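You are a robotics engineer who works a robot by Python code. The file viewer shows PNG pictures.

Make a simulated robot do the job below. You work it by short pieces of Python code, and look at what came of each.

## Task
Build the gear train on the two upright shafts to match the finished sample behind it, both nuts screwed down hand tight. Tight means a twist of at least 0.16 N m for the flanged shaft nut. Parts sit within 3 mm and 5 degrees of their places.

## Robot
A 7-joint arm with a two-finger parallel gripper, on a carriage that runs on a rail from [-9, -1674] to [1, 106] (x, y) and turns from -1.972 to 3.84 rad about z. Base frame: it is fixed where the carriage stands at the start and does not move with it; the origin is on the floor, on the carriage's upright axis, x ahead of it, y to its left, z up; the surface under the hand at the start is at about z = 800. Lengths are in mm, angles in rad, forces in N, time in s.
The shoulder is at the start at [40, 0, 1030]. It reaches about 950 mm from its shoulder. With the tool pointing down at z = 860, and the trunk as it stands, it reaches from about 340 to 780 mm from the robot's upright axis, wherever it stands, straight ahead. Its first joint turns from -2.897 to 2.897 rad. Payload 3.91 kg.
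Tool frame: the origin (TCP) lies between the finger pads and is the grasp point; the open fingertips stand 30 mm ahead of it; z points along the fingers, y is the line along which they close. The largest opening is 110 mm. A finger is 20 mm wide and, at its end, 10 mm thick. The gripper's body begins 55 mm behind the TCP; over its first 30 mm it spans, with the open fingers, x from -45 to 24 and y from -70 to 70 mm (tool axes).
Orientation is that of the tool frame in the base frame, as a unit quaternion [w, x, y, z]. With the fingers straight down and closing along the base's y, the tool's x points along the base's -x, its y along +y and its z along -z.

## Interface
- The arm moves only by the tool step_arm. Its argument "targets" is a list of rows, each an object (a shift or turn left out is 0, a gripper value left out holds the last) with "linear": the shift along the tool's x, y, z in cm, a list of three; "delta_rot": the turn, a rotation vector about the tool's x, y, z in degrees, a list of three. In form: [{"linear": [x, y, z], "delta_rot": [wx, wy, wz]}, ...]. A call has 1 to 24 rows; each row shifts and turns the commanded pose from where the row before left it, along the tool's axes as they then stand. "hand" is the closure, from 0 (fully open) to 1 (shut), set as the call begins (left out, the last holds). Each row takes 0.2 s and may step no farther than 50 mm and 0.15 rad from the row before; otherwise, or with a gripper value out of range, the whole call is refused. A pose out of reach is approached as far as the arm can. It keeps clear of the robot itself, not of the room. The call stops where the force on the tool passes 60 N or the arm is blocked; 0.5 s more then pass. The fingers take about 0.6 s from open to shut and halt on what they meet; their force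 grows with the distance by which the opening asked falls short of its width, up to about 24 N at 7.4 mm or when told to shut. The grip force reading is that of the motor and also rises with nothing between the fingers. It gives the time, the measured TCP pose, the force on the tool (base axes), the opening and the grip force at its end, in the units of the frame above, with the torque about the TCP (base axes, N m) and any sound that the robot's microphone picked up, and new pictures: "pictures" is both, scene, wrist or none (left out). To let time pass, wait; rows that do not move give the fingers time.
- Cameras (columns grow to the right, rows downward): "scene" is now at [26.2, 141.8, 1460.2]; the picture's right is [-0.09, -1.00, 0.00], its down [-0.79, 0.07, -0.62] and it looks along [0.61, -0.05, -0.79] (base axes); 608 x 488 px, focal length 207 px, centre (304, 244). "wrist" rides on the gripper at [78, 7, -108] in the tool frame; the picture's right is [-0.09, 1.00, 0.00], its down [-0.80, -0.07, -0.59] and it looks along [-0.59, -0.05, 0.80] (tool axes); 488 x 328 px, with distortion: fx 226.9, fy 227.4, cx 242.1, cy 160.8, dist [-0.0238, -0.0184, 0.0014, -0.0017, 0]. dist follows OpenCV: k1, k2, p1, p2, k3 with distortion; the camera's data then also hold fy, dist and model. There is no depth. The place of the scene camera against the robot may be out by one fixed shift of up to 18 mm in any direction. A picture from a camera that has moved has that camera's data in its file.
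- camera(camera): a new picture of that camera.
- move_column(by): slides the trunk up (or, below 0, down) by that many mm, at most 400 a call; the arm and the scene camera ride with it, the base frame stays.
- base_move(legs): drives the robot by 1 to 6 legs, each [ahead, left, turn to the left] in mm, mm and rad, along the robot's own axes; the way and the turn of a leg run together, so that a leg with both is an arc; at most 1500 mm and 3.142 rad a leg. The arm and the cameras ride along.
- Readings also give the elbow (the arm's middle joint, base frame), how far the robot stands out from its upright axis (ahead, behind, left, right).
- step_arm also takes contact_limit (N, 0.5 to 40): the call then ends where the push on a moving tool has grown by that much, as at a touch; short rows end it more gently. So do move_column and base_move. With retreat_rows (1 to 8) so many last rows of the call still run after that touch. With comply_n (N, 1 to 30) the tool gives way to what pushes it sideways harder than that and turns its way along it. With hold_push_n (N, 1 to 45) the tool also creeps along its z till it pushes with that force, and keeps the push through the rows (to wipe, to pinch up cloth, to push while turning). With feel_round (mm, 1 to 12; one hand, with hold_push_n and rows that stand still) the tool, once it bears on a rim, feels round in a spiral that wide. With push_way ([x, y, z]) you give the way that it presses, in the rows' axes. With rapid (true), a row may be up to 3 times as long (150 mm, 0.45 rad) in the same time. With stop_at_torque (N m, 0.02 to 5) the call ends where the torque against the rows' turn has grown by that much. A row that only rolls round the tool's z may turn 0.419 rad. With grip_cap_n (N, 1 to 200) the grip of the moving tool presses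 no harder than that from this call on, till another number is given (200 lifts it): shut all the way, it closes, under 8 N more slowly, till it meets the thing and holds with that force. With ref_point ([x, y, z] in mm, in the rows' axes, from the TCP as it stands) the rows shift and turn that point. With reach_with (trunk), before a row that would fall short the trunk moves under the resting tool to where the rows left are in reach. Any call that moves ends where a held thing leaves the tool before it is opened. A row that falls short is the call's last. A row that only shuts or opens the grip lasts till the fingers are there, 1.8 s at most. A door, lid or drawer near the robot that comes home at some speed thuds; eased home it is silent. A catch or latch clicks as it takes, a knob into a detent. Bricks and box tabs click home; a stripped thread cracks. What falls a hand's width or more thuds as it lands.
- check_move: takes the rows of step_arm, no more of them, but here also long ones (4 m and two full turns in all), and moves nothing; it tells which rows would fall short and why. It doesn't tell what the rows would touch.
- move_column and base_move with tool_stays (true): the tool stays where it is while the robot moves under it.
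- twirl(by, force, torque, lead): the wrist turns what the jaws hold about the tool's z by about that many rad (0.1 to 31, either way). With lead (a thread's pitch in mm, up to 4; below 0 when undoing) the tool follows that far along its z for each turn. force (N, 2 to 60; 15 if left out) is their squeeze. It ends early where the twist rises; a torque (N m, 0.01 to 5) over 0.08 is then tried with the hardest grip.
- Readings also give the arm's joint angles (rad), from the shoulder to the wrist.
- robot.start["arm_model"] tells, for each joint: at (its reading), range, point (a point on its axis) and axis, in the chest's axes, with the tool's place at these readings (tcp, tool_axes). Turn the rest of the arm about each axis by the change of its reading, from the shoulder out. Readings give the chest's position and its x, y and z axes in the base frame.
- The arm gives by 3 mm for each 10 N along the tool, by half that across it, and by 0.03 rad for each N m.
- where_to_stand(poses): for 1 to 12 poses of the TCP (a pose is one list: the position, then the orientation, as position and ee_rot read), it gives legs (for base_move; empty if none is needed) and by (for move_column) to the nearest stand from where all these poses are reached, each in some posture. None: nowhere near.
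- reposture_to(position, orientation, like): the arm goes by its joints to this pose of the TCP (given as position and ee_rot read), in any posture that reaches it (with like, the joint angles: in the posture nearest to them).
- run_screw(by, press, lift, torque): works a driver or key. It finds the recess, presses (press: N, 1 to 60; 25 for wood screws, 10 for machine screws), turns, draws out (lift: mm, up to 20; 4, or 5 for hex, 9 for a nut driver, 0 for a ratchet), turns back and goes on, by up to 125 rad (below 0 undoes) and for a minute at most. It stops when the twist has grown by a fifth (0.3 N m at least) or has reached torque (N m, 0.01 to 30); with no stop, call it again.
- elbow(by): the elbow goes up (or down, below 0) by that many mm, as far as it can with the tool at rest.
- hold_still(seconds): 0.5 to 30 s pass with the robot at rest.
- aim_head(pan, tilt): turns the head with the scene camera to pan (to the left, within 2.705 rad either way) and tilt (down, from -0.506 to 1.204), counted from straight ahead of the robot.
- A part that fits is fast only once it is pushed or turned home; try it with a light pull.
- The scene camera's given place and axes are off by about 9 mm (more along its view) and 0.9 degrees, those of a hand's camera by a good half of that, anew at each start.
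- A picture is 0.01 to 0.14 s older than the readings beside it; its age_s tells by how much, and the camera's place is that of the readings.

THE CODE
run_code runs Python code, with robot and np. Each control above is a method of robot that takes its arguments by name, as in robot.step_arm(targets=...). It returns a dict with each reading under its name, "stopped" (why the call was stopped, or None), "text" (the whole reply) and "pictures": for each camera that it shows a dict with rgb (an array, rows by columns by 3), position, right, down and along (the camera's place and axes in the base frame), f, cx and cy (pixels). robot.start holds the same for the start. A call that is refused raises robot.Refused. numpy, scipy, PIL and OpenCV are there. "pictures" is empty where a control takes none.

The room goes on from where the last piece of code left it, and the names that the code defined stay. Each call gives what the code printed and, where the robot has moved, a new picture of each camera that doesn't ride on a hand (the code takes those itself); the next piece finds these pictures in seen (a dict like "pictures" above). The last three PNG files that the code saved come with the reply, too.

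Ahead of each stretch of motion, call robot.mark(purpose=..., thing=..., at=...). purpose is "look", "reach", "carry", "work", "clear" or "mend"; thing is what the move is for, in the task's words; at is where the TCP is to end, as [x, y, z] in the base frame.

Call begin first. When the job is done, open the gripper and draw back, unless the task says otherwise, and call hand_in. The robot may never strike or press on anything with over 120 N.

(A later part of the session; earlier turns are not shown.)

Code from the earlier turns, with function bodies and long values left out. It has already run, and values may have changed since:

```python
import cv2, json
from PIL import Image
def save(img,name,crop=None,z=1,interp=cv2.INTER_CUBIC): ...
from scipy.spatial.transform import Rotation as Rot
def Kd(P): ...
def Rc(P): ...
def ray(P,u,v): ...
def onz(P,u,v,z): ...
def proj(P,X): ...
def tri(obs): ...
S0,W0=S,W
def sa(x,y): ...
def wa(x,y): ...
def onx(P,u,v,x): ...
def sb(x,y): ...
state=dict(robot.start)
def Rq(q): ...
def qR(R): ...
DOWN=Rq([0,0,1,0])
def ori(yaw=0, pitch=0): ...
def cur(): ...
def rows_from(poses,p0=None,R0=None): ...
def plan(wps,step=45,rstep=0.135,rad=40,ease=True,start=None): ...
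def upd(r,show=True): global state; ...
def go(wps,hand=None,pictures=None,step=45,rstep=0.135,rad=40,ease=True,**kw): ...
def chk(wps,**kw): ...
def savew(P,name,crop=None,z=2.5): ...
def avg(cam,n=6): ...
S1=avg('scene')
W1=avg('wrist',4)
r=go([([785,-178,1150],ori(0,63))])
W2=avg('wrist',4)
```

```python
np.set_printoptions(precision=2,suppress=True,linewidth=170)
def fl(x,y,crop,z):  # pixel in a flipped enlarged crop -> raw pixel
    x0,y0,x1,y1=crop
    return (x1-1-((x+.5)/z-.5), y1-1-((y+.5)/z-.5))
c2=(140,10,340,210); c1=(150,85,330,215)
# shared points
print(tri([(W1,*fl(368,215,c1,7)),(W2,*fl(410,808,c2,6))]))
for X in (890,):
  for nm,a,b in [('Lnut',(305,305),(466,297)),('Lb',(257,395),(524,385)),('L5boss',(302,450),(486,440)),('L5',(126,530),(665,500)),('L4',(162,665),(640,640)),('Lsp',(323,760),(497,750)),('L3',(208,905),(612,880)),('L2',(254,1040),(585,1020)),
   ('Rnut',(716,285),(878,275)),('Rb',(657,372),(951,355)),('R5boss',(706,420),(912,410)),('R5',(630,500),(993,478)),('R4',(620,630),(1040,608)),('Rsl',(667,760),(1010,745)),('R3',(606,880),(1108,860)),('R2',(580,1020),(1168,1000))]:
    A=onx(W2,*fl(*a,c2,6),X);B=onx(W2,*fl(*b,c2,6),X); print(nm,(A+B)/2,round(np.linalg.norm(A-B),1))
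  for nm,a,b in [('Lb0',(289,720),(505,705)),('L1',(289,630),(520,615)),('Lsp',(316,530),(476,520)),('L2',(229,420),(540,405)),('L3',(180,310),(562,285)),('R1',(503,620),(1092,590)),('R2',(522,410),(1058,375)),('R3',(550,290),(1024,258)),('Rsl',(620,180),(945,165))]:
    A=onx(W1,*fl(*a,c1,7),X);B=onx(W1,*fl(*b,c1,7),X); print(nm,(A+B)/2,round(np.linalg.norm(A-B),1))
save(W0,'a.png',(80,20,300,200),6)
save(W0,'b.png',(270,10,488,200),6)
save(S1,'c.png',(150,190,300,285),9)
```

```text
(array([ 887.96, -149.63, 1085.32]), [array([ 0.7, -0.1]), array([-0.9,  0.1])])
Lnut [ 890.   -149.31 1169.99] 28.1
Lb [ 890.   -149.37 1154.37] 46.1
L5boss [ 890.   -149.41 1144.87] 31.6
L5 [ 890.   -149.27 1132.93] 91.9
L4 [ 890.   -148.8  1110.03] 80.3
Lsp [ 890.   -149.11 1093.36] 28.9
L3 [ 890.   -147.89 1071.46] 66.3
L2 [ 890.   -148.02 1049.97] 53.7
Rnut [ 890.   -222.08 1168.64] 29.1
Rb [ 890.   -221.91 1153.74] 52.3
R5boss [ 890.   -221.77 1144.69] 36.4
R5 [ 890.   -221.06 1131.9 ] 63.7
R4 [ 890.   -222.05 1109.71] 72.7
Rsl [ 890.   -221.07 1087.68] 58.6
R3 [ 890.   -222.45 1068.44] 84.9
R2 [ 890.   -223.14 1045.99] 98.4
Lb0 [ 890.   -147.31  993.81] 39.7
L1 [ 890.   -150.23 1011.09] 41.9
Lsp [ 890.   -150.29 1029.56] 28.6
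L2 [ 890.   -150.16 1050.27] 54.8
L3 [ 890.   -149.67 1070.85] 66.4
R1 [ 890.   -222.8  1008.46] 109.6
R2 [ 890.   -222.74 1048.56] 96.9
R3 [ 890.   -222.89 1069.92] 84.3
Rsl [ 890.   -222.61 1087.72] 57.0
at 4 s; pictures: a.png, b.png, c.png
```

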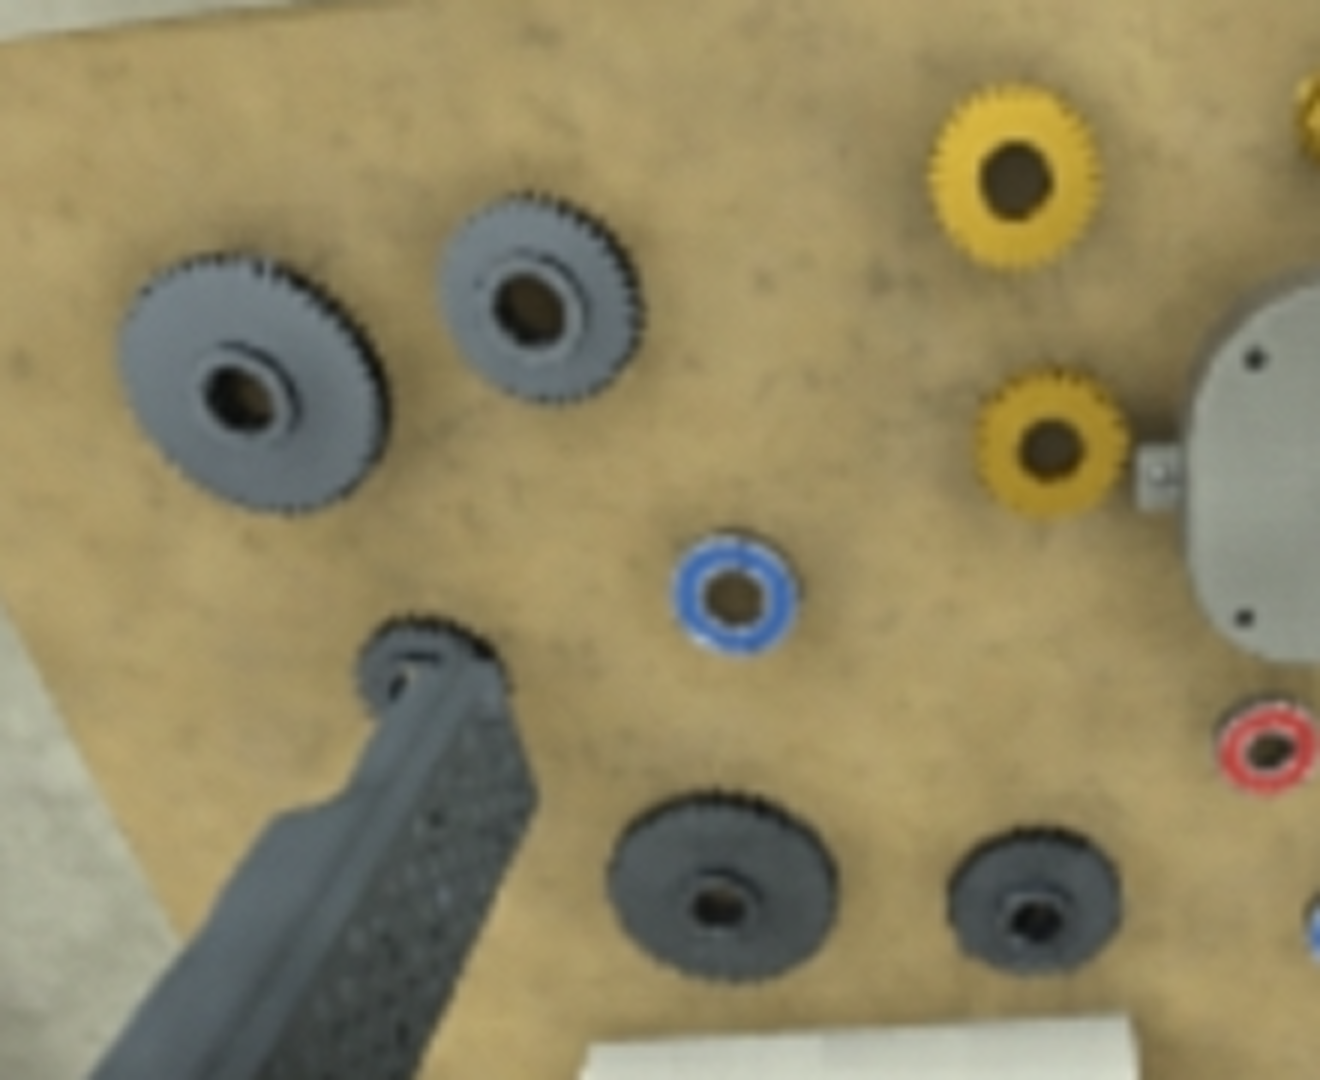

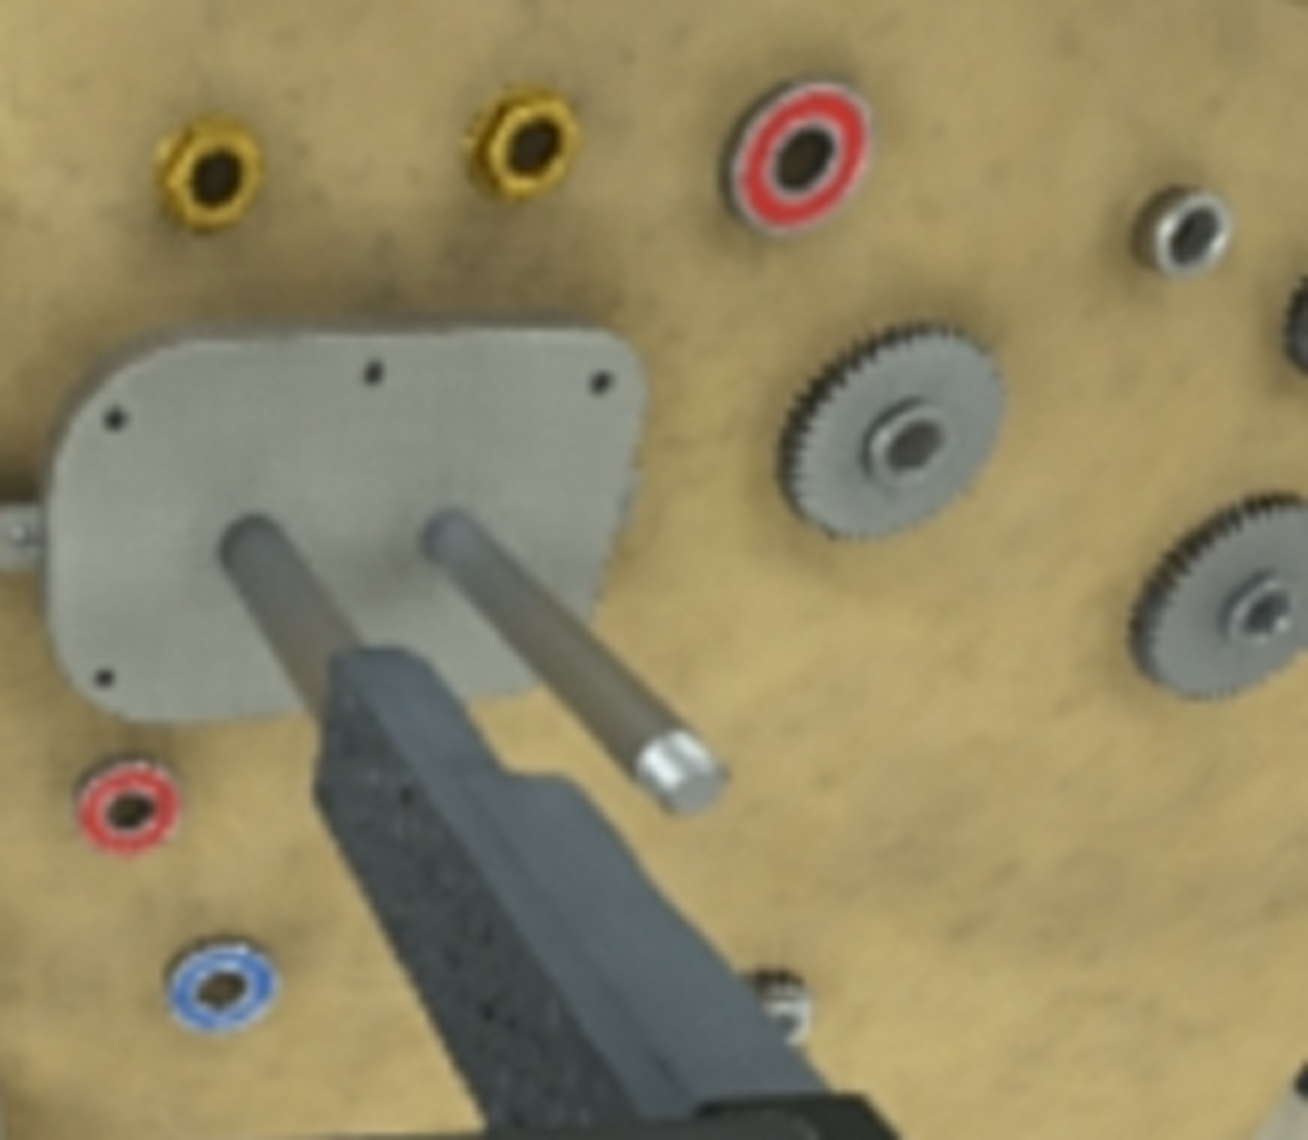

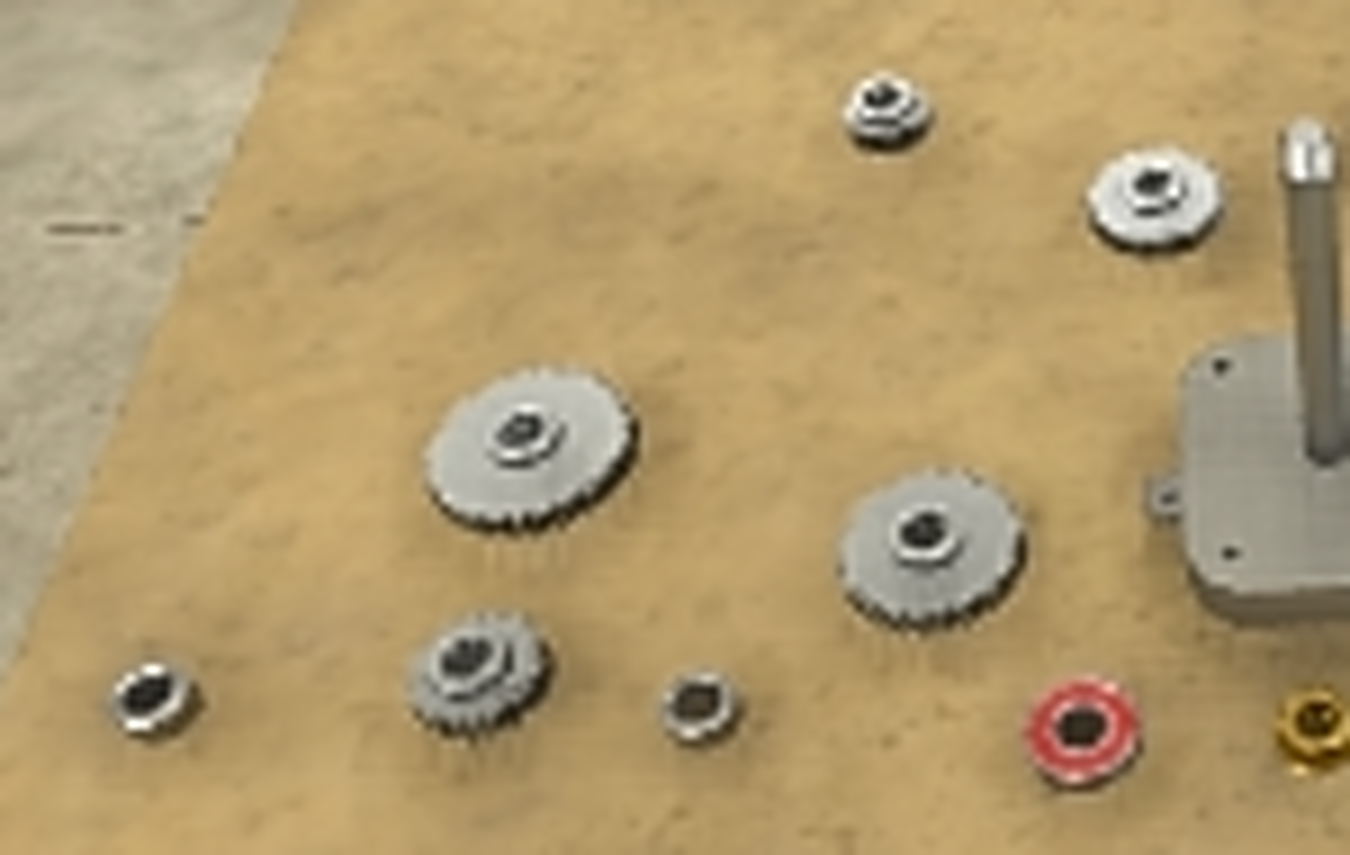

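```python
from scipy.optimize import least_squares
AM=robot.start['arm_model']
def FK(q,chest=None,full=False):
    if chest is None: chest=np.array(state['chest position'])
    R=np.eye(3);t=np.zeros(3);pts=[]
    for i in range(7):
        a=np.array(AM['axis'][i]);p=np.array(AM['point'][i])
        pts.append(R@p+t+chest)
        Ri=Rot.from_rotvec(a/np.linalg.norm(a)*(q[i]-AM['at'][i])).as_matrix()
        t=t+R@(p-Ri@p);R=R@Ri
    P=R@np.array(AM['tcp'])+t+chest; Rt=R@np.array(AM['tool_axes']).T
    return (P,Rot.from_matrix(Rt),pts) if full else (P,Rot.from_matrix(Rt))
rng=np.array(AM['range'])
def IK(p,R,q0,chest=None):
    q0=np.clip(q0,rng[:,0]+1e-3,rng[:,1]-1e-3)
    def f(q):
        P,Rt=FK(q,chest); return np.r_[P-p,300*(Rt*R.inv()).as_rotvec(),1.0*(q-q0),3*q[2]]
    s=least_squares(f,q0,bounds=(rng[:,0],rng[:,1])); return s.x,np.linalg.norm(s.fun[:6])
print(FK(state['joint angles'])[0],state['position'])
q0=np.array([0.2,0.6,0,1.4,0,1.2,0])
def test(xy,yaw,tilt,cy,z=832,cz=1030):
    R=ori(yaw,-tilt); az=np.arctan2(xy[1]-cy,xy[0]); q=q0.copy(); q[0]=-az; q[6]=-(np.radians(yaw)-az)
    q,e=IK(np.array([*xy,z]),R,q,np.array([2,cy,cz])); return q,round(e,1)
for cy in (0,60,100):
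    print('cy',cy)
    for nm,xy,yaws in [('shL',(531,122),(60,90,120)),('shR',(528,48),(-60,-90,-120)),('redB',(648,8),(-90,0,45)),('blueB',(755,57),(-120,120)),('blk3',(712,-245),(-120,-150)),('blk5',(595,-345),(-90,-120)),('pin',(785,330),(140,170)),('spc2',(455,595),(140,170)),('white',(715,195),(120,)),('silbig',(585,475),(140,))]:
        for y in yaws: print('  ',nm,y,*test(xy,y,32,cy))
```

```text
[ 787.58 -177.01 1150.06] [786.1, -178.1, 1149.3]
cy 0
   shL 60 [-0.4   0.87 -0.03  1.53 -0.34  1.21 -0.48] 0.0
   shL 90 [-0.48  0.79 -0.05  1.72 -0.57  0.98 -0.73] 0.0
   shL 120 [-0.52  0.69 -0.07  1.92 -0.87  0.69 -0.9 ] 0.0
   shR -60 [0.12 0.79 0.04 1.71 0.49 1.04 0.63] 0.0
   shR -90 [0.18 0.7  0.07 1.91 0.77 0.78 0.82] 0.0
   shR -120 [0.16 0.62 0.07 2.1  1.22 0.5  0.86] 0.0
   redB -90 [0.2  0.93 0.06 1.4  0.61 1.   1.02] 0.0
   redB 0 [-0.01  1.23  0.    0.76  0.01  1.7   0.01] 0.0
   redB 45 [-0.14  1.13 -0.03  0.98 -0.31  1.49 -0.57] 0.0
   blueB -120 [0.1  1.04 0.08 1.16 0.63 0.78 1.6 ] 0.0
   blueB 120 [-0.26  1.09 -0.07  1.06 -0.61  0.91 -1.5 ] 0.0
   blk3 -120 [0.53 1.18 0.06 0.87 0.56 1.14 1.34] 0.0
   blk3 -150 [0.53 1.02 0.09 1.22 0.64 0.7  1.67] 0.0
   blk5 -90 [0.7  1.24 0.04 0.76 0.39 1.52 0.8 ] 0.0
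   blk5 -120 [0.75 1.06 0.06 1.13 0.55 1.14 1.09] 0.0
   pin 140 [-0.55  1.51 -0.05  0.2  -0.5   1.23 -1.78] 23.3
   pin 170 [-0.52  1.29 -0.05  0.64 -0.41  0.8  -2.22] 0.0
   spc2 140 [-1.12  1.44 -0.05  0.33 -0.49  1.52 -1.27] 0.1
   spc2 170 [-1.14  1.12 -0.07  1.   -0.6   0.95 -1.52] 0.0
   white 120 [-0.47  1.11 -0.06  1.02 -0.59  1.04 -1.35] 0.0
   silbig 140 [-0.89  1.23 -0.06  0.78 -0.55  1.19 -1.35] 0.0
cy 60
   shL 60 [-0.31  0.83 -0.04  1.62 -0.39  1.14 -0.53] 0.0
   shL 90 [-0.38  0.75 -0.06  1.8  -0.64  0.9  -0.76] 0.0
   shL 120 [-0.41  0.66 -0.08  2.   -0.98  0.62 -0.89] 0.0
   shR -60 [0.22 0.8  0.04 1.68 0.44 1.09 0.57] 0.0
   shR -90 [0.29 0.72 0.06 1.87 0.7  0.84 0.78] 0.0
   shR -120 [0.3  0.63 0.07 2.06 1.09 0.56 0.87] 0.0
   redB -90 [0.29 0.96 0.06 1.34 0.57 1.07 0.98] 0.0
   redB 0 [ 0.07  1.24 -0.    0.74 -0.04  1.71 -0.07] 0.0
   redB 45 [-0.05  1.11 -0.03  1.01 -0.34  1.45 -0.64] 0.0
   blueB -120 [0.19 1.06 0.07 1.13 0.62 0.84 1.54] 0.0
   blueB 120 [-0.18  1.06 -0.08  1.13 -0.63  0.84 -1.55] 0.0
   blk3 -120 [0.59 1.35 0.06 0.53 0.52 1.33 1.38] 0.0
   blk3 -150 [0.59 1.1  0.07 1.04 0.6  0.82 1.67] 0.0
   blk5 -90 [0.75 1.5  0.04 0.2  0.38 1.8  0.85] 9.5
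   blk5 -120 [0.81 1.19 0.05 0.85 0.51 1.3  1.12] 0.0
   pin 140 [-0.48  1.45 -0.05  0.32 -0.5   1.19 -1.81] 0.1
   pin 170 [-0.45  1.17 -0.06  0.9  -0.43  0.65 -2.24] 0.0
   spc2 140 [-1.1   1.13 -0.06  0.97 -0.53  1.21 -1.14] 0.0
   spc2 170 [-1.11  0.98 -0.08  1.31 -0.68  0.79 -1.42] 0.0
   white 120 [-0.39  1.04 -0.07  1.16 -0.62  0.94 -1.36] 0.0
   silbig 140 [-0.85  1.07 -0.07  1.11 -0.6   1.02 -1.29] 0.0
cy 100
   shL 60 [-0.24  0.81 -0.04  1.66 -0.43  1.1  -0.56] 0.0
   shL 90 [-0.31  0.73 -0.06  1.85 -0.69  0.85 -0.78] 0.0
   shL 120 [-0.32  0.64 -0.08  2.04 -1.07  0.57 -0.88] 0.0
   shR -60 [0.29 0.82 0.04 1.64 0.4  1.13 0.53] 0.0
   shR -90 [0.36 0.74 0.06 1.83 0.65 0.88 0.75] 0.0
   shR -120 [0.39 0.65 0.08 2.03 1.01 0.6  0.87] 0.0
   redB -90 [0.35 0.99 0.05 1.28 0.54 1.13 0.95] 0.0
   redB 0 [ 0.13  1.26 -0.01  0.7  -0.06  1.73 -0.12] 0.0
   redB 45 [ 0.    1.11 -0.04  1.02 -0.37  1.43 -0.68] 0.0
   blueB -120 [0.24 1.08 0.07 1.08 0.61 0.89 1.51] 0.0
   blueB 120 [-0.12  1.05 -0.08  1.16 -0.63  0.79 -1.59] 0.0
   blk3 -120 [0.62 1.5  0.05 0.2  0.51 1.48 1.42] 10.5
   blk3 -150 [0.63 1.18 0.07 0.88 0.57 0.91 1.69] 0.0
   blk5 -90 [0.79 1.5  0.04 0.2  0.36 1.77 0.81] 32.8
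   blk5 -120 [0.84 1.35 0.05 0.52 0.48 1.47 1.17] 0.0
   pin 140 [-0.45  1.29 -0.06  0.65 -0.53  1.01 -1.77] 0.0
   pin 170 [-0.41  1.11 -0.07  1.02 -0.42  0.57 -2.27] 0.0
   spc2 140 [-1.07  1.03 -0.06  1.19 -0.57  1.1  -1.09] 0.0
   spc2 170 [-1.09  0.9  -0.09  1.48 -0.74  0.71 -1.37] 0.0
   white 120 [-0.34  1.01 -0.07  1.23 -0.65  0.88 -1.38] 0.0
   silbig 140 [-0.81  0.99 -0.07  1.27 -0.64  0.93 -1.27] 0.0
at 4 s; pictures: none, as the robot has not moved
```

```python
TILT=32
def gpt(tilt=TILT,h0=3.0,clear=2.0):
    t=np.radians(tilt); u=np.array([np.sin(t),0,-np.cos(t)]); h=np.array([np.cos(t),0,np.sin(t)])
    return np.array([-10,0,30.])+h*h0-u*clear
def tcp_for(G,yaw,g=None,tilt=TILT):
    R=ori(yaw,-tilt); g=gpt(tilt) if g is None else g
    return np.array(G,float)-R.apply(g),R
VIEWS={}
def shot(name,n=3):
    P=avg('wrist',n); P['tcp']=np.array(state['position']); VIEWS[name]=P; return P
for n_,P in (('W0',W0),('W1',W1),('W2',W2)): VIEWS[n_]=P
pA,RA=tcp_for([640,8,1040],30)
print(pA); chk([(pA,RA)])
robot.mark(purpose='reach',thing='small red bearing',at=[float(v) for v in tcp_for([648,8,800],30)[0]])
r=go([(pA,RA)],hand=0.36)
P=shot('A1'); save(P,'a.png',None,2.8); print(r['joint angles'])
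```

```text
[ 649.02   13.21 1072.74]
14 rows
would fall short: row 13, 14 (row 13: joint 6 at its end (1 is at the shoulder); short by 5.0 mm and 0.052 rad; the last pose is in reach with the trunk moved by 50.0 mm; with reach_with the robot looks for a place from which the rows are in reach)
t 6.9 p [ 654.6    2.6 1077.2] zyx [31.51, 22.58, -14.7] F [-0.2, -0.3, -0.3] T [0.02, 0.03, -0.02] gap 70.0 gf 0.1 stop None
[-0.162, 0.988, -0.312, 0.56, -0.003, 2.005, -0.564]
at 7 s; pictures: scene, a.png
```

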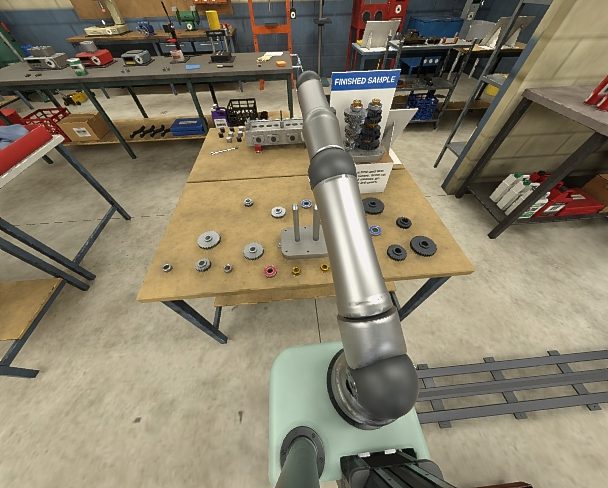

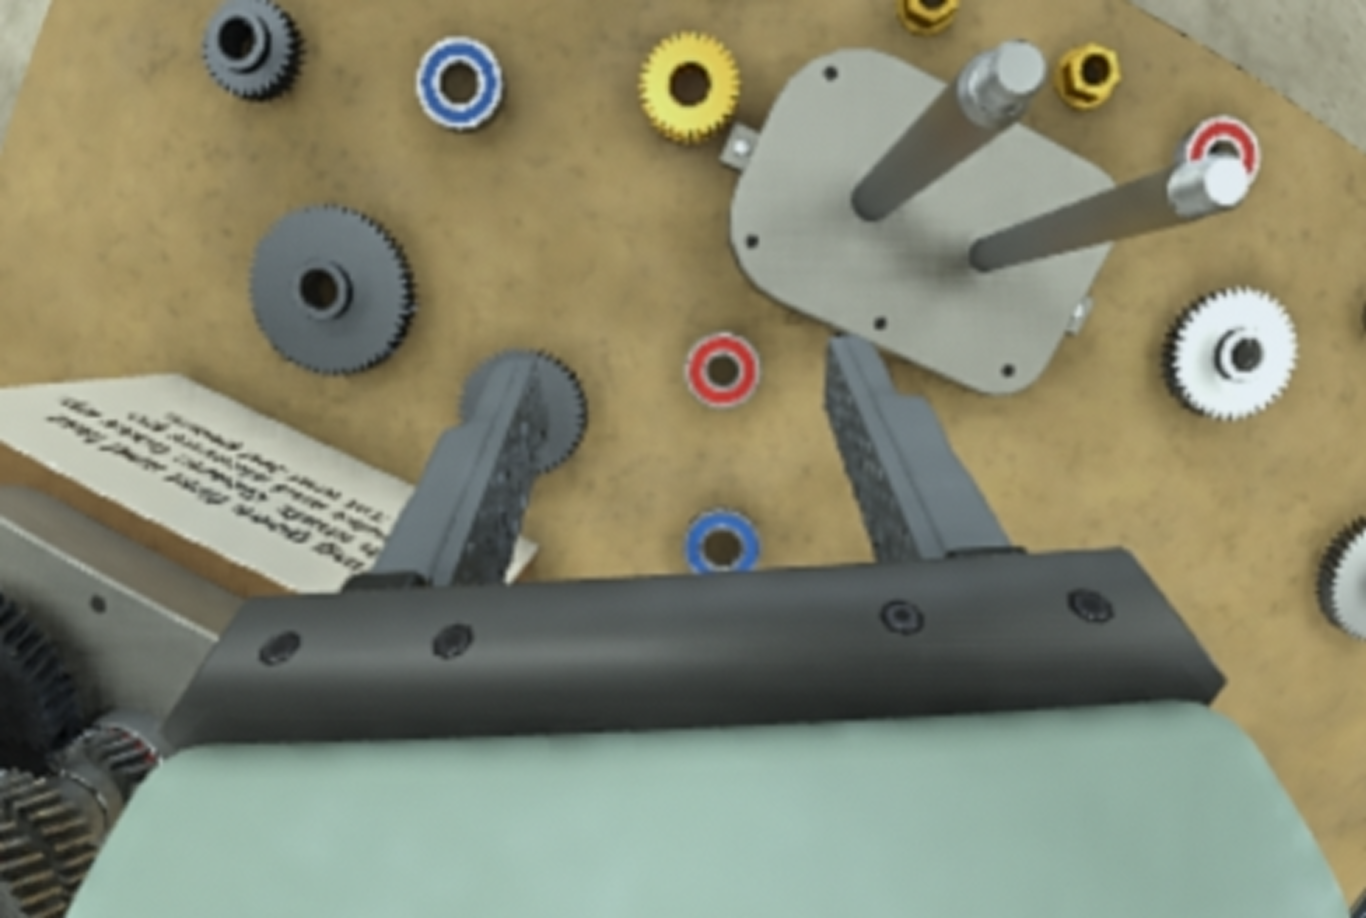

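```python
from scipy.ndimage import map_coordinates, gaussian_filter, gaussian_filter1d
def chan(P,kind):
    a=P['rgb'].astype(float)
    if kind=='red': return a[...,0]-a[...,1]
    if kind=='blue': return a[...,2]-a[...,0]
    if kind=='gold': return a[...,0]-a[...,2]
    if kind=='R': return a[...,0]
    if kind=='B': return a[...,2]
    return a.mean(2)
def samp(P,img,X):
    uv=proj(P,X.reshape(-1,3)); return map_coordinates(img,[uv[:,1],uv[:,0]],order=3,mode='nearest').reshape(X.shape[:-1])
def rect(P,c,half,res=0.25):
    n=int(2*half/res); a=(np.arange(n)+.5)*res-half
    # up = +x, left = +y
    X=np.stack(np.broadcast_arrays(c[0]-a[:,None],c[1]-a[None,:],c[2]),-1)
    uv=proj(P,X.reshape(-1,3)).reshape(n,n,2).astype(np.float32)
    return cv2.remap(P['rgb'],uv[...,0],uv[...,1],cv2.INTER_CUBIC)
def circfit(pts,r0=None):
    c=pts.mean(0); 
    f=lambda p: np.linalg.norm(pts-p[:2],axis=1)-(p[2] if r0 is None else r0)
    s=least_squares(f,[*c,np.linalg.norm(pts-c,axis=1).mean()],loss='soft_l1',f_scale=0.25)
    return s.x[:2],(s.x[2] if r0 is None else r0),np.median(np.abs(s.fun))
def fitcirc(P,X,r,kind='gray',sign=1,band=3,ang=None,iters=3,fixr=False):
    img=chan(P,kind); X=np.array(X,float)
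    th=np.radians(np.arange(0,360,4)) if ang is None else np.radians(ang)
    for it in range(iters):
        rs=np.arange(max(r-band,.3),r+band,0.1)
        Q=np.stack(np.broadcast_arrays(X[0]+np.cos(th)[:,None]*rs,X[1]+np.sin(th)[:,None]*rs,X[2]),-1)
        g=gaussian_filter1d(samp(P,img,Q),3,axis=1,order=1,mode='nearest')
        g=g*sign if sign else np.abs(g)
        j=g.argmax(1); pts=Q[np.arange(len(th)),j,:2]; st=g.max(1); ok=(st>0.3*np.median(st))&(j>0)&(j<len(rs)-1)
        c,r,e=circfit(pts[ok],r if fixr else None); X[:2]=c; band=max(band*.7,1.5)
    return X,r,e
def blob(P,u,v,rad=4):
    g=chan(P,'gray')
    for it in range(4):
        a=np.arange(-rad,rad+.01,.25); U,V=np.meshgrid(u+a,v+a); I=map_coordinates(g,[V,U],order=1,mode='nearest'); m=(U-u)**2+(V-v)**2<=rad*rad
        bg=np.percentile(I[m],65); w=np.clip(bg-I-0.15*(bg-I[m].min()),0,None)*m
        u,v=(w*U).sum()/w.sum(),(w*V).sum()/w.sum()
    return u,v
def z_(x,y,z,o=(0,0)): return (o[0]+(x+.5)/z-.5,o[1]+(y+.5)/z-.5)
OBS=[] # (view, point, u, v, weight)
def addhole(view,name,uv,rad=3.5): OBS.append((view,name,*blob(VIEWS[view],*uv,rad),1.0))
for nm,xy in {'hFR':(831,73),'hBR':(752,241),'hBM':(880,323),'hBL':(1008,371)}.items(): addhole('A1',nm,z_(*xy,2.8),4)
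for nm,xy in {'hFR':(114,419),'hBR':(105,678),'hFM':(373,373),'hFL':(600,382)}.items(): addhole('W0',nm,z_(*xy,6,(270,10)))
def addcirc(view,name,uv,z,r,kind,sign,w=1.0,**kw):
    P=cal(VIEWS[view]); X,rr,e=fitcirc(P,onz(P,*uv,z),r,kind,sign,**kw); OBS.append((view,name,*proj(P,X)[0],w)); print(view,name,X,round(rr,2),round(e,2)); return X,rr
HE=np.zeros(6)
def cal(P,he=None):
    he=HE if he is None else he
    Q=dict(P); R=Rc(P); R2=R@Rot.from_rotvec(he[3:]).as_matrix()
    Q['position']=np.array(P['position'])+R@he[:3]; Q['right'],Q['down'],Q['along']=R2.T; return Q
addcirc('A1','redB',z_(722,370,2.8),812,17,'red',-1); addcirc('W0','redB',wa(729,361),812,17,'red',-1)
addcirc('A1','blueA',z_(459,83,2.8),812,21,'blue',-1); addcirc('W0','blueA',wa(506,297),812,21,'blue',-1)
addcirc('A1','blueB',z_(722,548,2.8),812,21,'blue',-1,ang=np.arange(90,330,4)); addcirc('W0','blueB',wa(767,436),812,21,'blue',-1)
addcirc('A1','goldB',z_(690,84,2.8),814,12,'R',1); addcirc('W0','goldB',wa(638,236),814,12,'R',1)
addcirc('A1','sil1',z_(1247,353,2.8),821,9,'gray',1); addcirc('W0','sil1',wa(1053,210),821,9,'gray',1)
addcirc('A1','blk3',z_(318,289,2.8),821,12,'B',1); addcirc('W0','blk3',wa(498,427),821,12,'B',1)
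names=sorted({o[1] for o in OBS})
for n in names:
    ob=[(VIEWS[o[0]],o[2],o[3]) for o in OBS if o[1]==n]
    if len(ob)>1: print(n,*tri(ob))
save(VIEWS['A1'],'a.png',(290,0,460,110),8)
```

```text
A1 redB [647.5   11.93 812.  ] 19.86 0.1
W0 redB [648.18   7.1  812.  ] 20.47 0.09
A1 blueA [ 557.2  -202.79  812.  ] 22.89 0.26
W0 blueA [ 557.45 -208.48  812.  ] 23.7 0.07
A1 blueB [751.63  59.99 812.  ] 23.26 0.11
W0 blueB [752.38  55.12 812.  ] 24.34 0.11
A1 goldB [505.29 -74.76 814.  ] 12.16 0.11
W0 goldB [507.3  -79.34 814.  ] 12.02 0.2
A1 sil1 [507.   291.45 821.  ] 9.82 0.2
W0 sil1 [507.66 287.88 821.  ] 9.5 0.38
A1 blk3 [ 704.5  -237.46  821.  ] 12.5 0.2
W0 blk3 [ 706.4 -243.3  821. ] 11.46 0.4
blk3 [ 706.2  -241.61  818.73] [array([-1.6,  0. ]), array([ 0.7, -0.6])]
blueA [ 557.44 -206.74  809.3 ] [array([-1.5, -0.2]), array([ 0.9, -0.6])]
blueB [752.35  57.7  811.56] [array([-1.3, -0.3]), array([ 0.9, -0.2])]
goldB [506.22 -76.97 814.8 ] [array([-1.5, -0.2]), array([ 1.1, -0.4])]
hBR [573.72  -6.27 830.13] [array([-1.4, -0.2]), array([ 1. , -0.3])]
hFR [474.59  -5.   829.35] [array([-1.4, -0.2]), array([ 1.1, -0.3])]
redB [648.19   9.66 811.11] [array([-1.4, -0.2]), array([ 0.9, -0.3])]
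sil1 [507.63 288.96 821.96] [array([-1. , -0.3]), array([0.7, 0.1])]
at 7 s; pictures: a.png
```

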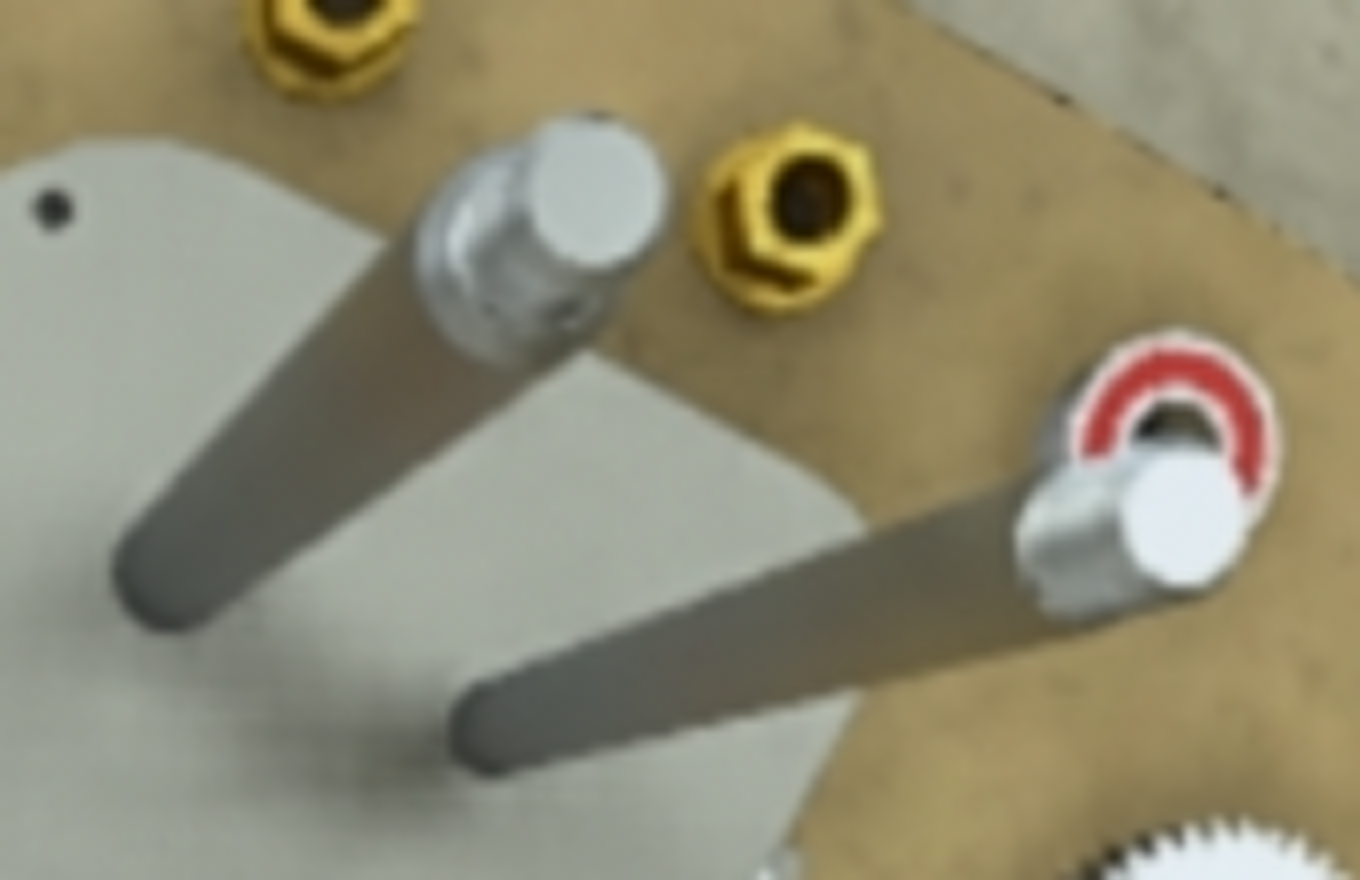

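```python
for nm,xy in {'topR':(597,192),'topL':(1183,519)}.items(): print(nm,fitcirc(VIEWS['A1'],onz(VIEWS['A1'],*z_(*xy,8,(290,0)),1004),7.5,'gray',-1,band=1.5))
def hand_for(gap): return float(np.clip(1-gap/110,0,1))
p,R=tcp_for([648,10,850],45)
rows=rows_from(plan([(p,R)])); print(robot.check_move(targets=rows)['text'])
r=go([(p,R)],hand=hand_for(62)); print(p,r['joint angles'],np.degrees((R.inv()*cur()[1]).as_rotvec()))
P=shot('A2'); save(P,'a.png',None,2.8)
```

```text
topR (array([ 521.73,   49.55, 1004.  ]), np.float64(7.07109424343799), np.float64(0.10147797946806181))
topL (array([ 522.7 ,  121.98, 1004.  ]), np.float64(7.182069355598748), np.float64(0.10359653003177094))
every row is in reach
t 8.5 p [655.2  18.6 882.8] zyx [49.86, 22.22, -24.06] F [0.0, -0.4, -0.3] T [0.0, 0.03, 0.01] gap 62.1 gf 0.1 stop None
[655.37  17.37 882.74] [-0.251, 1.108, -0.269, 0.902, -0.117, 1.587, -0.689] [-0.03  0.29 -0.07]
at 8 s; pictures: scene, a.png
```

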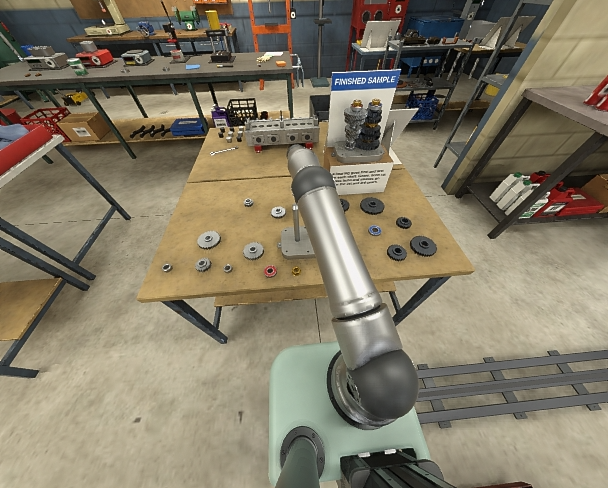

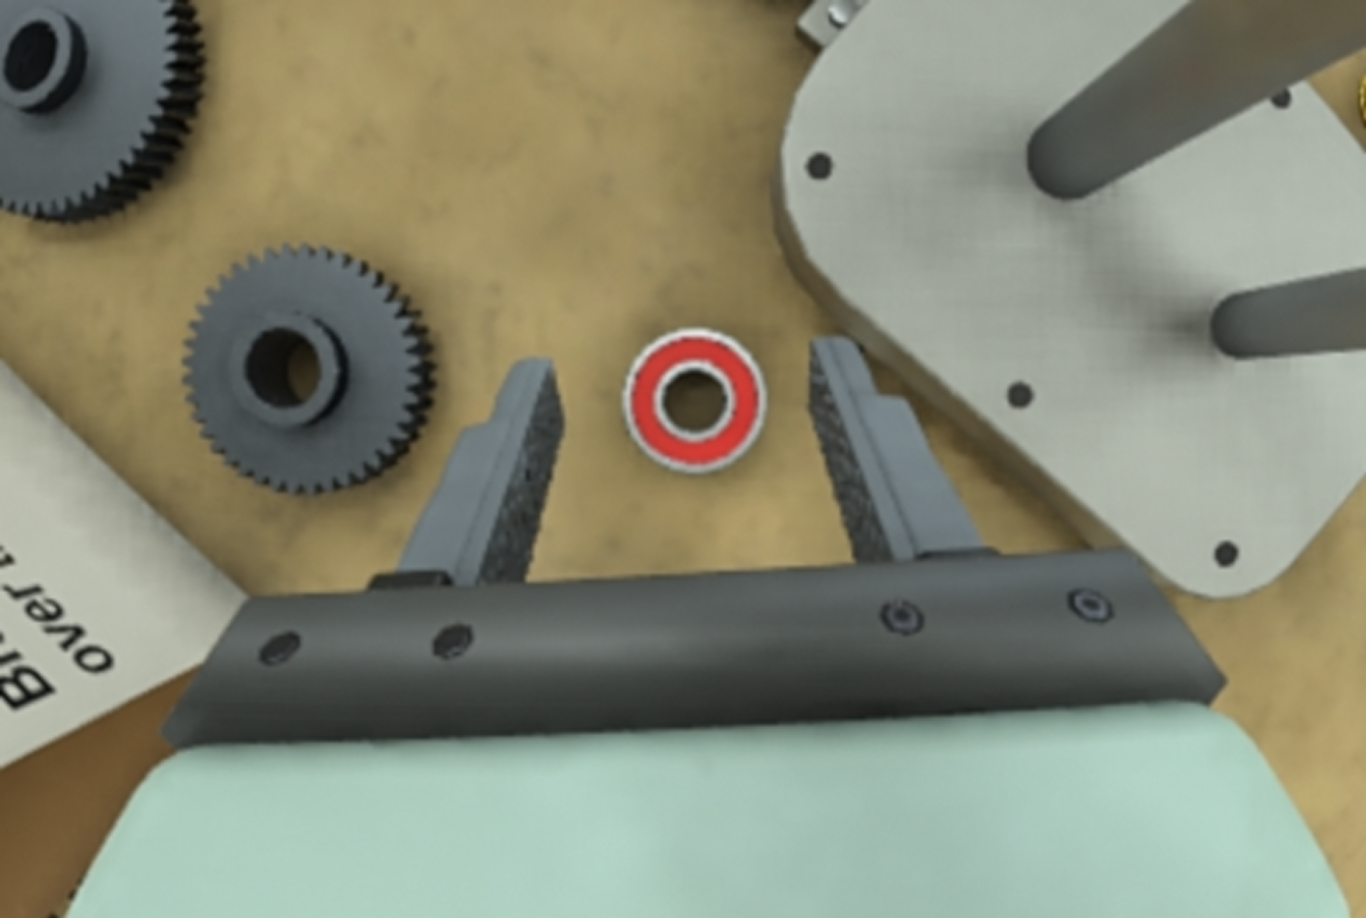

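```python
for nm,xy in {'hBR':(819,166),'hBM':(1019,395),'hBL':(1226,553)}.items(): addhole('A2',nm,z_(*xy,2.8),7)
addcirc('A2','redB',z_(694,400,2.8),812,18.5,'red',-1)
addcirc('A2','blk4',z_(282,367,2.8),821,12.5,'gray',1,band=2)
addcirc('W0','blk4',wa(631,433),821,12,'B',1)
def BA(fing=(),verbose=True,zprior={}):
    global HE,PTS
    names=sorted({o[1] for o in OBS if sum(1 for p in OBS if p[1]==o[1])>1 or o[1] in zprior})
    X0=[]
    for n in names:
        ob=[(cal(VIEWS[o[0]]),o[2],o[3]) for o in OBS if o[1]==n]
        X0.append(tri(ob)[0] if len(ob)>1 else onz(*ob[0],zprior[n][0]))
    vs=sorted({o[0] for o in OBS})
    def f(x):
        he=x[:6]*[1,1,1,.001,.001,.001]; X=dict(zip(names,x[6:].reshape(-1,3))); C={v:cal(VIEWS[v],he) for v in vs}
        res=[x[:3]/4*.25,x[3:6]/7*.25]
        for v,n,u,w_,wt in OBS:
            if n in X: res.append((proj(C[v],X[n])[0]-[u,w_])*wt)
        for n,(z,s) in zprior.items():
            if n in X: res.append([(X[n][2]-z)/s*.25])
        for Xt,uv,wt in fing: res.append((proj(cal(CAMT,he),Xt)[0]-uv)*wt)
        return np.concatenate(res)
    s=least_squares(f,np.r_[HE*[1,1,1,1e3,1e3,1e3],np.ravel(X0)],loss='soft_l1',f_scale=0.3)
    HE=s.x[:6]*[1,1,1,.001,.001,.001]; PTS=dict(zip(names,s.x[6:].reshape(-1,3)))
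    cov=np.linalg.inv(s.jac.T@s.jac)*.25**2
    print('HE',s.x[:6],'sd',np.sqrt(np.diag(cov))[:6],'rms',np.sqrt(np.mean(s.fun**2)))
    if verbose:
        for n in names: print(n,PTS[n],[(o[0],np.round(proj(cal(VIEWS[o[0]]),PTS[n])[0]-o[2:4],1).tolist()) for o in OBS if o[1]==n])
# camera in the tool frame (W0 was taken with the tool exactly down)
Rt=DOWN.as_matrix()
CAMT=dict(W0); CAMT['position']=Rt.T@(W0['position']-np.array(robot.start['position']))
for k in ('right','down','along'): CAMT[k]=Rt.T@W0[k]
print(CAMT['position'],Rc(CAMT).T.round(4).tolist())
BA()
def over(P,name,pts,crop,z):
    x0,y0,x1,y1=crop; img=cv2.resize(P['rgb'][y0:y1,x0:x1],None,fx=z,fy=z,interpolation=cv2.INTER_CUBIC).copy()
    for uv,col in pts:
        for u,v in uv: cv2.circle(img,(int(round((u-x0+.5)*z-.5)),int(round((v-y0+.5)*z-.5))),2,col,-1)
    Image.fromarray(img).save(name)
g=62.1/2
F=np.array([[x,s*y,30] for x in(-10,10) for s in(-1,1) for y in (g,g+10)])
over(VIEWS['A2'],'a.png',[(proj(cal(CAMT),F),(255,0,0)),(proj(CAMT,F),(0,255,0))],(160,105,335,175),8)
```

```text
A2 redB [645.26  13.26 812.  ] 19.94 0.1
A2 blk4 [722.45 -92.33 821.  ] 12.69 0.2
W0 blk4 [727.09 -98.31 821.  ] 11.68 0.3
[  78.2    6.1 -107.5] [[-0.0878, 0.9961, 0.0011], [-0.8009, -0.0699, -0.5947], [-0.5924, -0.053, 0.8039]]
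HE [ 1.12 -0.92  0.77 11.09  7.81 -6.73] sd [2.6  2.63 3.12 3.76 3.03 6.11] rms 0.1224847881158963
blk3 [ 699.97 -235.91  818.55] [('A1', [0.0, -0.0]), ('W0', [-0.0, 0.0])]
blk4 [719.13 -91.83 819.4 ] [('A2', [0.1, -0.0]), ('W0', [-0.1, 0.2])]
blueA [ 552.   -202.95  810.28] [('A1', [0.0, -0.0]), ('W0', [-0.0, 0.0])]
blueB [745.82  62.44 806.05] [('A1', [-0.0, -0.0]), ('W0', [0.0, -0.0])]
goldB [499.86 -74.58 815.53] [('A1', [-0.1, -0.0]), ('W0', [0.2, -0.1])]
hBL [569.26 164.48 825.77] [('A1', [-0.0, -0.1]), ('A2', [-0.0, 0.1])]
hBM [576.92  84.17 826.37] [('A1', [-0.0, -0.1]), ('A2', [0.0, 0.0])]
hBR [567.    -3.65 828.23] [('A1', [-0.2, 0.1]), ('W0', [-0.0, -0.1]), ('A2', [0.1, -0.0])]
hFR [467.76  -3.18 830.13] [('A1', [-0.2, -0.0]), ('W0', [0.2, -0.0])]
redB [641.18  13.07 808.28] [('A1', [-0.1, 0.0]), ('W0', [0.0, -0.0]), ('A2', [0.0, 0.0])]
sil1 [498.11 292.44 820.4 ] [('A1', [-0.2, -0.1]), ('W0', [0.4, 0.1])]
at 8 s; pictures: a.png
```

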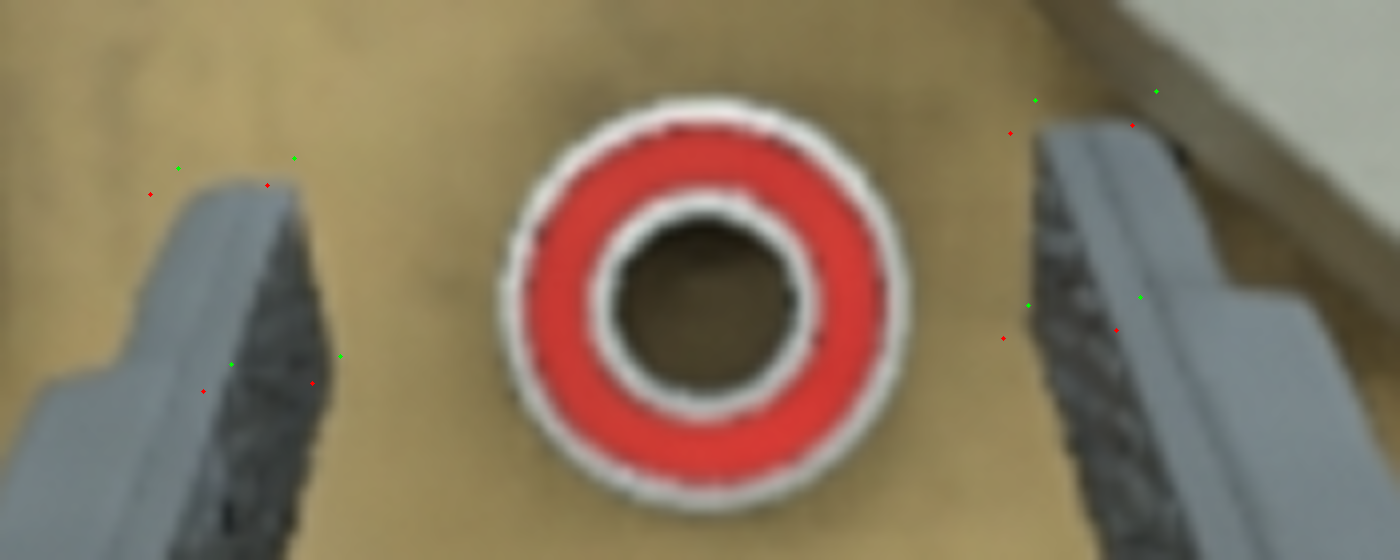

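```python
o=(160,105)
FING=[([10,-g,30],z_(297,183,8,o),.35),([-10,-g,30],z_(334,372,8,o),.35),([10,g,30],z_(1037,126,8,o),.35),([-10,g,30],z_(1029,322,8,o),.35)]
FING=[(np.array(a,float),np.array(b),c) for a,b,c in FING]
GROUPS=[['hBL','hBM','hBR','hFR','hFM','hFL'],['redB','blueA','blueB','redA'],['blk3','blk4','sil1','blk1','blk2','blk5'],['topL','topR']]
def BA(verbose=True,zprior={},vert=()):
    global HE,PTS
    ing={n for G in GROUPS for n in G}
    names=sorted({o[1] for o in OBS if sum(1 for p in OBS if p[1]==o[1])>1 or o[1] in zprior})
    X0=[]
    for n in names:
        ob=[(cal(VIEWS[o[0]]),o[2],o[3]) for o in OBS if o[1]==n]
        X0.append(tri(ob)[0] if len(ob)>1 else onz(*ob[0],zprior[n][0]))
    vs=sorted({o[0] for o in OBS})
    def f(x):
        he=x[:6]*[1,1,1,.001,.001,.001]; X=dict(zip(names,x[6:].reshape(-1,3))); C={v:cal(VIEWS[v],he) for v in vs}
        res=[x[:3]/4*.2,x[3:6]/7*.2]
        for v,n,u,w_,wt in OBS:
            if n in X: res.append((proj(C[v],X[n])[0]-[u,w_])*wt)
        for n,(z,s) in zprior.items():
            if n in X: res.append([(X[n][2]-z)/s*.2])
        for G in GROUPS:
            zz=np.array([X[n][2] for n in G if n in X])
            if len(zz)>1: res.append((zz-zz.mean())*0.7)
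        CT=cal(CAMT,he)
        for Xt,uv,wt in FING: res.append((proj(CT,Xt)[0]-uv)*wt)
        return np.concatenate(res)
    s=least_squares(f,np.r_[HE*[1,1,1,1e3,1e3,1e3],np.ravel(X0)],loss='soft_l1',f_scale=0.3)
    HE=s.x[:6]*[1,1,1,.001,.001,.001]; PTS=dict(zip(names,s.x[6:].reshape(-1,3)))
    cov=np.linalg.inv(s.jac.T@s.jac)*.2**2
    print('HE',s.x[:6],'sd',np.sqrt(np.diag(cov))[:6],'rms',np.sqrt(np.mean(s.fun**2)))
    print('finger res',[np.round(proj(cal(CAMT),Xt)[0]-uv,1).tolist() for Xt,uv,wt in FING])
    if verbose:
        for n in names: print(n,PTS[n],[(o[0],np.round(proj(cal(VIEWS[o[0]]),PTS[n])[0]-o[2:4],1).tolist()) for o in OBS if o[1]==n])
BA()
P=cal(VIEWS['A2'])
z=PTS['redB'][2]
print(fitcirc(P,PTS['redB'],23,'B',-1,band=1.5),fitcirc(P,PTS['redB'],9.5,'gray',1,band=1.5))
P=cal(VIEWS['W0']); print('redA',fitcirc(P,onz(P,*wa(1010,90),z),20,'red',-1),'redB',fitcirc(P,PTS['redB'],20,'red',-1))
```

```text
HE [ -1.49  -0.63  -0.42   7.24  10.07 -11.12] sd [0.28 0.31 0.93 1.02 0.91 3.42] rms 0.14877670639734314
finger res [[0.0, -0.9], [0.6, 0.1], [-0.1, 0.1], [-0.4, 1.0]]
blk3 [ 703.27 -236.99  819.42] [('A1', [-0.1, -0.1]), ('W0', [0.2, 0.0])]
blk4 [722.12 -93.01 819.49] [('A2', [0.0, -0.0]), ('W0', [-0.1, 0.1])]
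blueA [ 554.93 -205.68  808.59] [('A1', [-0.0, 0.1]), ('W0', [-0.0, -0.2])]
blueB [747.34  61.73 808.43] [('A1', [-0.0, -0.1]), ('W0', [0.1, 0.2])]
goldB [501.86 -76.7  814.74] [('A1', [-0.1, -0.0]), ('W0', [0.2, -0.1])]
hBL [570.92 162.49 828.34] [('A1', [-0.1, -0.0]), ('A2', [0.1, 0.0])]
hBM [578.85  82.61 828.38] [('A1', [-0.1, 0.0]), ('A2', [0.0, 0.0])]
hBR [568.82  -5.17 828.38] [('A1', [-0.1, 0.0]), ('W0', [0.0, 0.0]), ('A2', [0.1, -0.0])]
hFR [468.97  -5.17 828.53] [('A1', [-0.2, 0.1]), ('W0', [0.1, -0.2])]
redB [643.31  12.04 808.47] [('A1', [-0.1, 0.0]), ('W0', [0.1, 0.0]), ('A2', [0.0, -0.0])]
sil1 [498.05 292.49 819.53] [('A1', [-0.3, -0.0]), ('W0', [0.7, 0.0])]
(array([643.24,  12.08, 808.47]), np.float64(23.27959252201092), np.float64(0.09935080488367909)) (array([643.29,  12.08, 808.47]), np.float64(10.369525065960085), np.float64(0.1042340037074494))
redA (array([401.77, 226.13, 808.47]), np.float64(20.2432374965035), np.float64(0.12248153214499524)) redB (array([643.7 ,  11.81, 808.47]), np.float64(20.807594151260936), np.float64(0.2008684904013247))
at 8 s; pictures: none, as the robot has not moved
```

```python
def err(p,R):
    c,Rr=cur(); print('  err',c-p,'rot(base,deg)',np.degrees((Rr*R.inv()).as_rotvec()))
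p,R=tcp_for([643.3,12.1,807],45); r=go([(p,R)]); err(p,R)
p,R=tcp_for([643.3,12.1,798.5],45); r=go([(p,R)],step=4.5,ease=False,contact_limit=3); err(p,R)
P=shot('A3'); save(P,'a.png',None,2.8)
def Gnow(g=None):
    p,R=cur(); return p+R.apply(gpt() if g is None else g)
print('G',Gnow()); C=cal(P)
print(fitcirc(C,PTS['redB'],20,'red',-1),fitcirc(C,PTS['redB'],23.3,'B',-1,band=1.5))
```

```text
t 9.1 p [650.6  16.6 840.9] zyx [49.86, 22.22, -24.06] F [-0.2, 0.0, -0.8] T [0.02, -0.03, -0.03] gap 62.1 gf 0.0 stop None
  err [-0.07 -2.87  1.16] rot(base,deg) [-0.16  0.25  0.05]
t 10.1 p [648.5  21.  830.5] zyx [49.67, 21.78, -23.52] F [0.3, -1.2, 0.0] T [0.01, 0.01, -0.03] gap 62.1 gf 0.0 stop None
  err [-2.17  1.53 -0.74] rot(base,deg) [ 0.31 -0.22  0.07]
G [641.27  13.8  797.69]
(array([645.5 ,  12.35, 808.47]), np.float64(20.320967811927332), np.float64(0.050041602268178664)) (array([645.53,  12.32, 808.47]), np.float64(23.19587433879255), np.float64(0.09697060213941988))
at 10 s; pictures: scene, a.png
```

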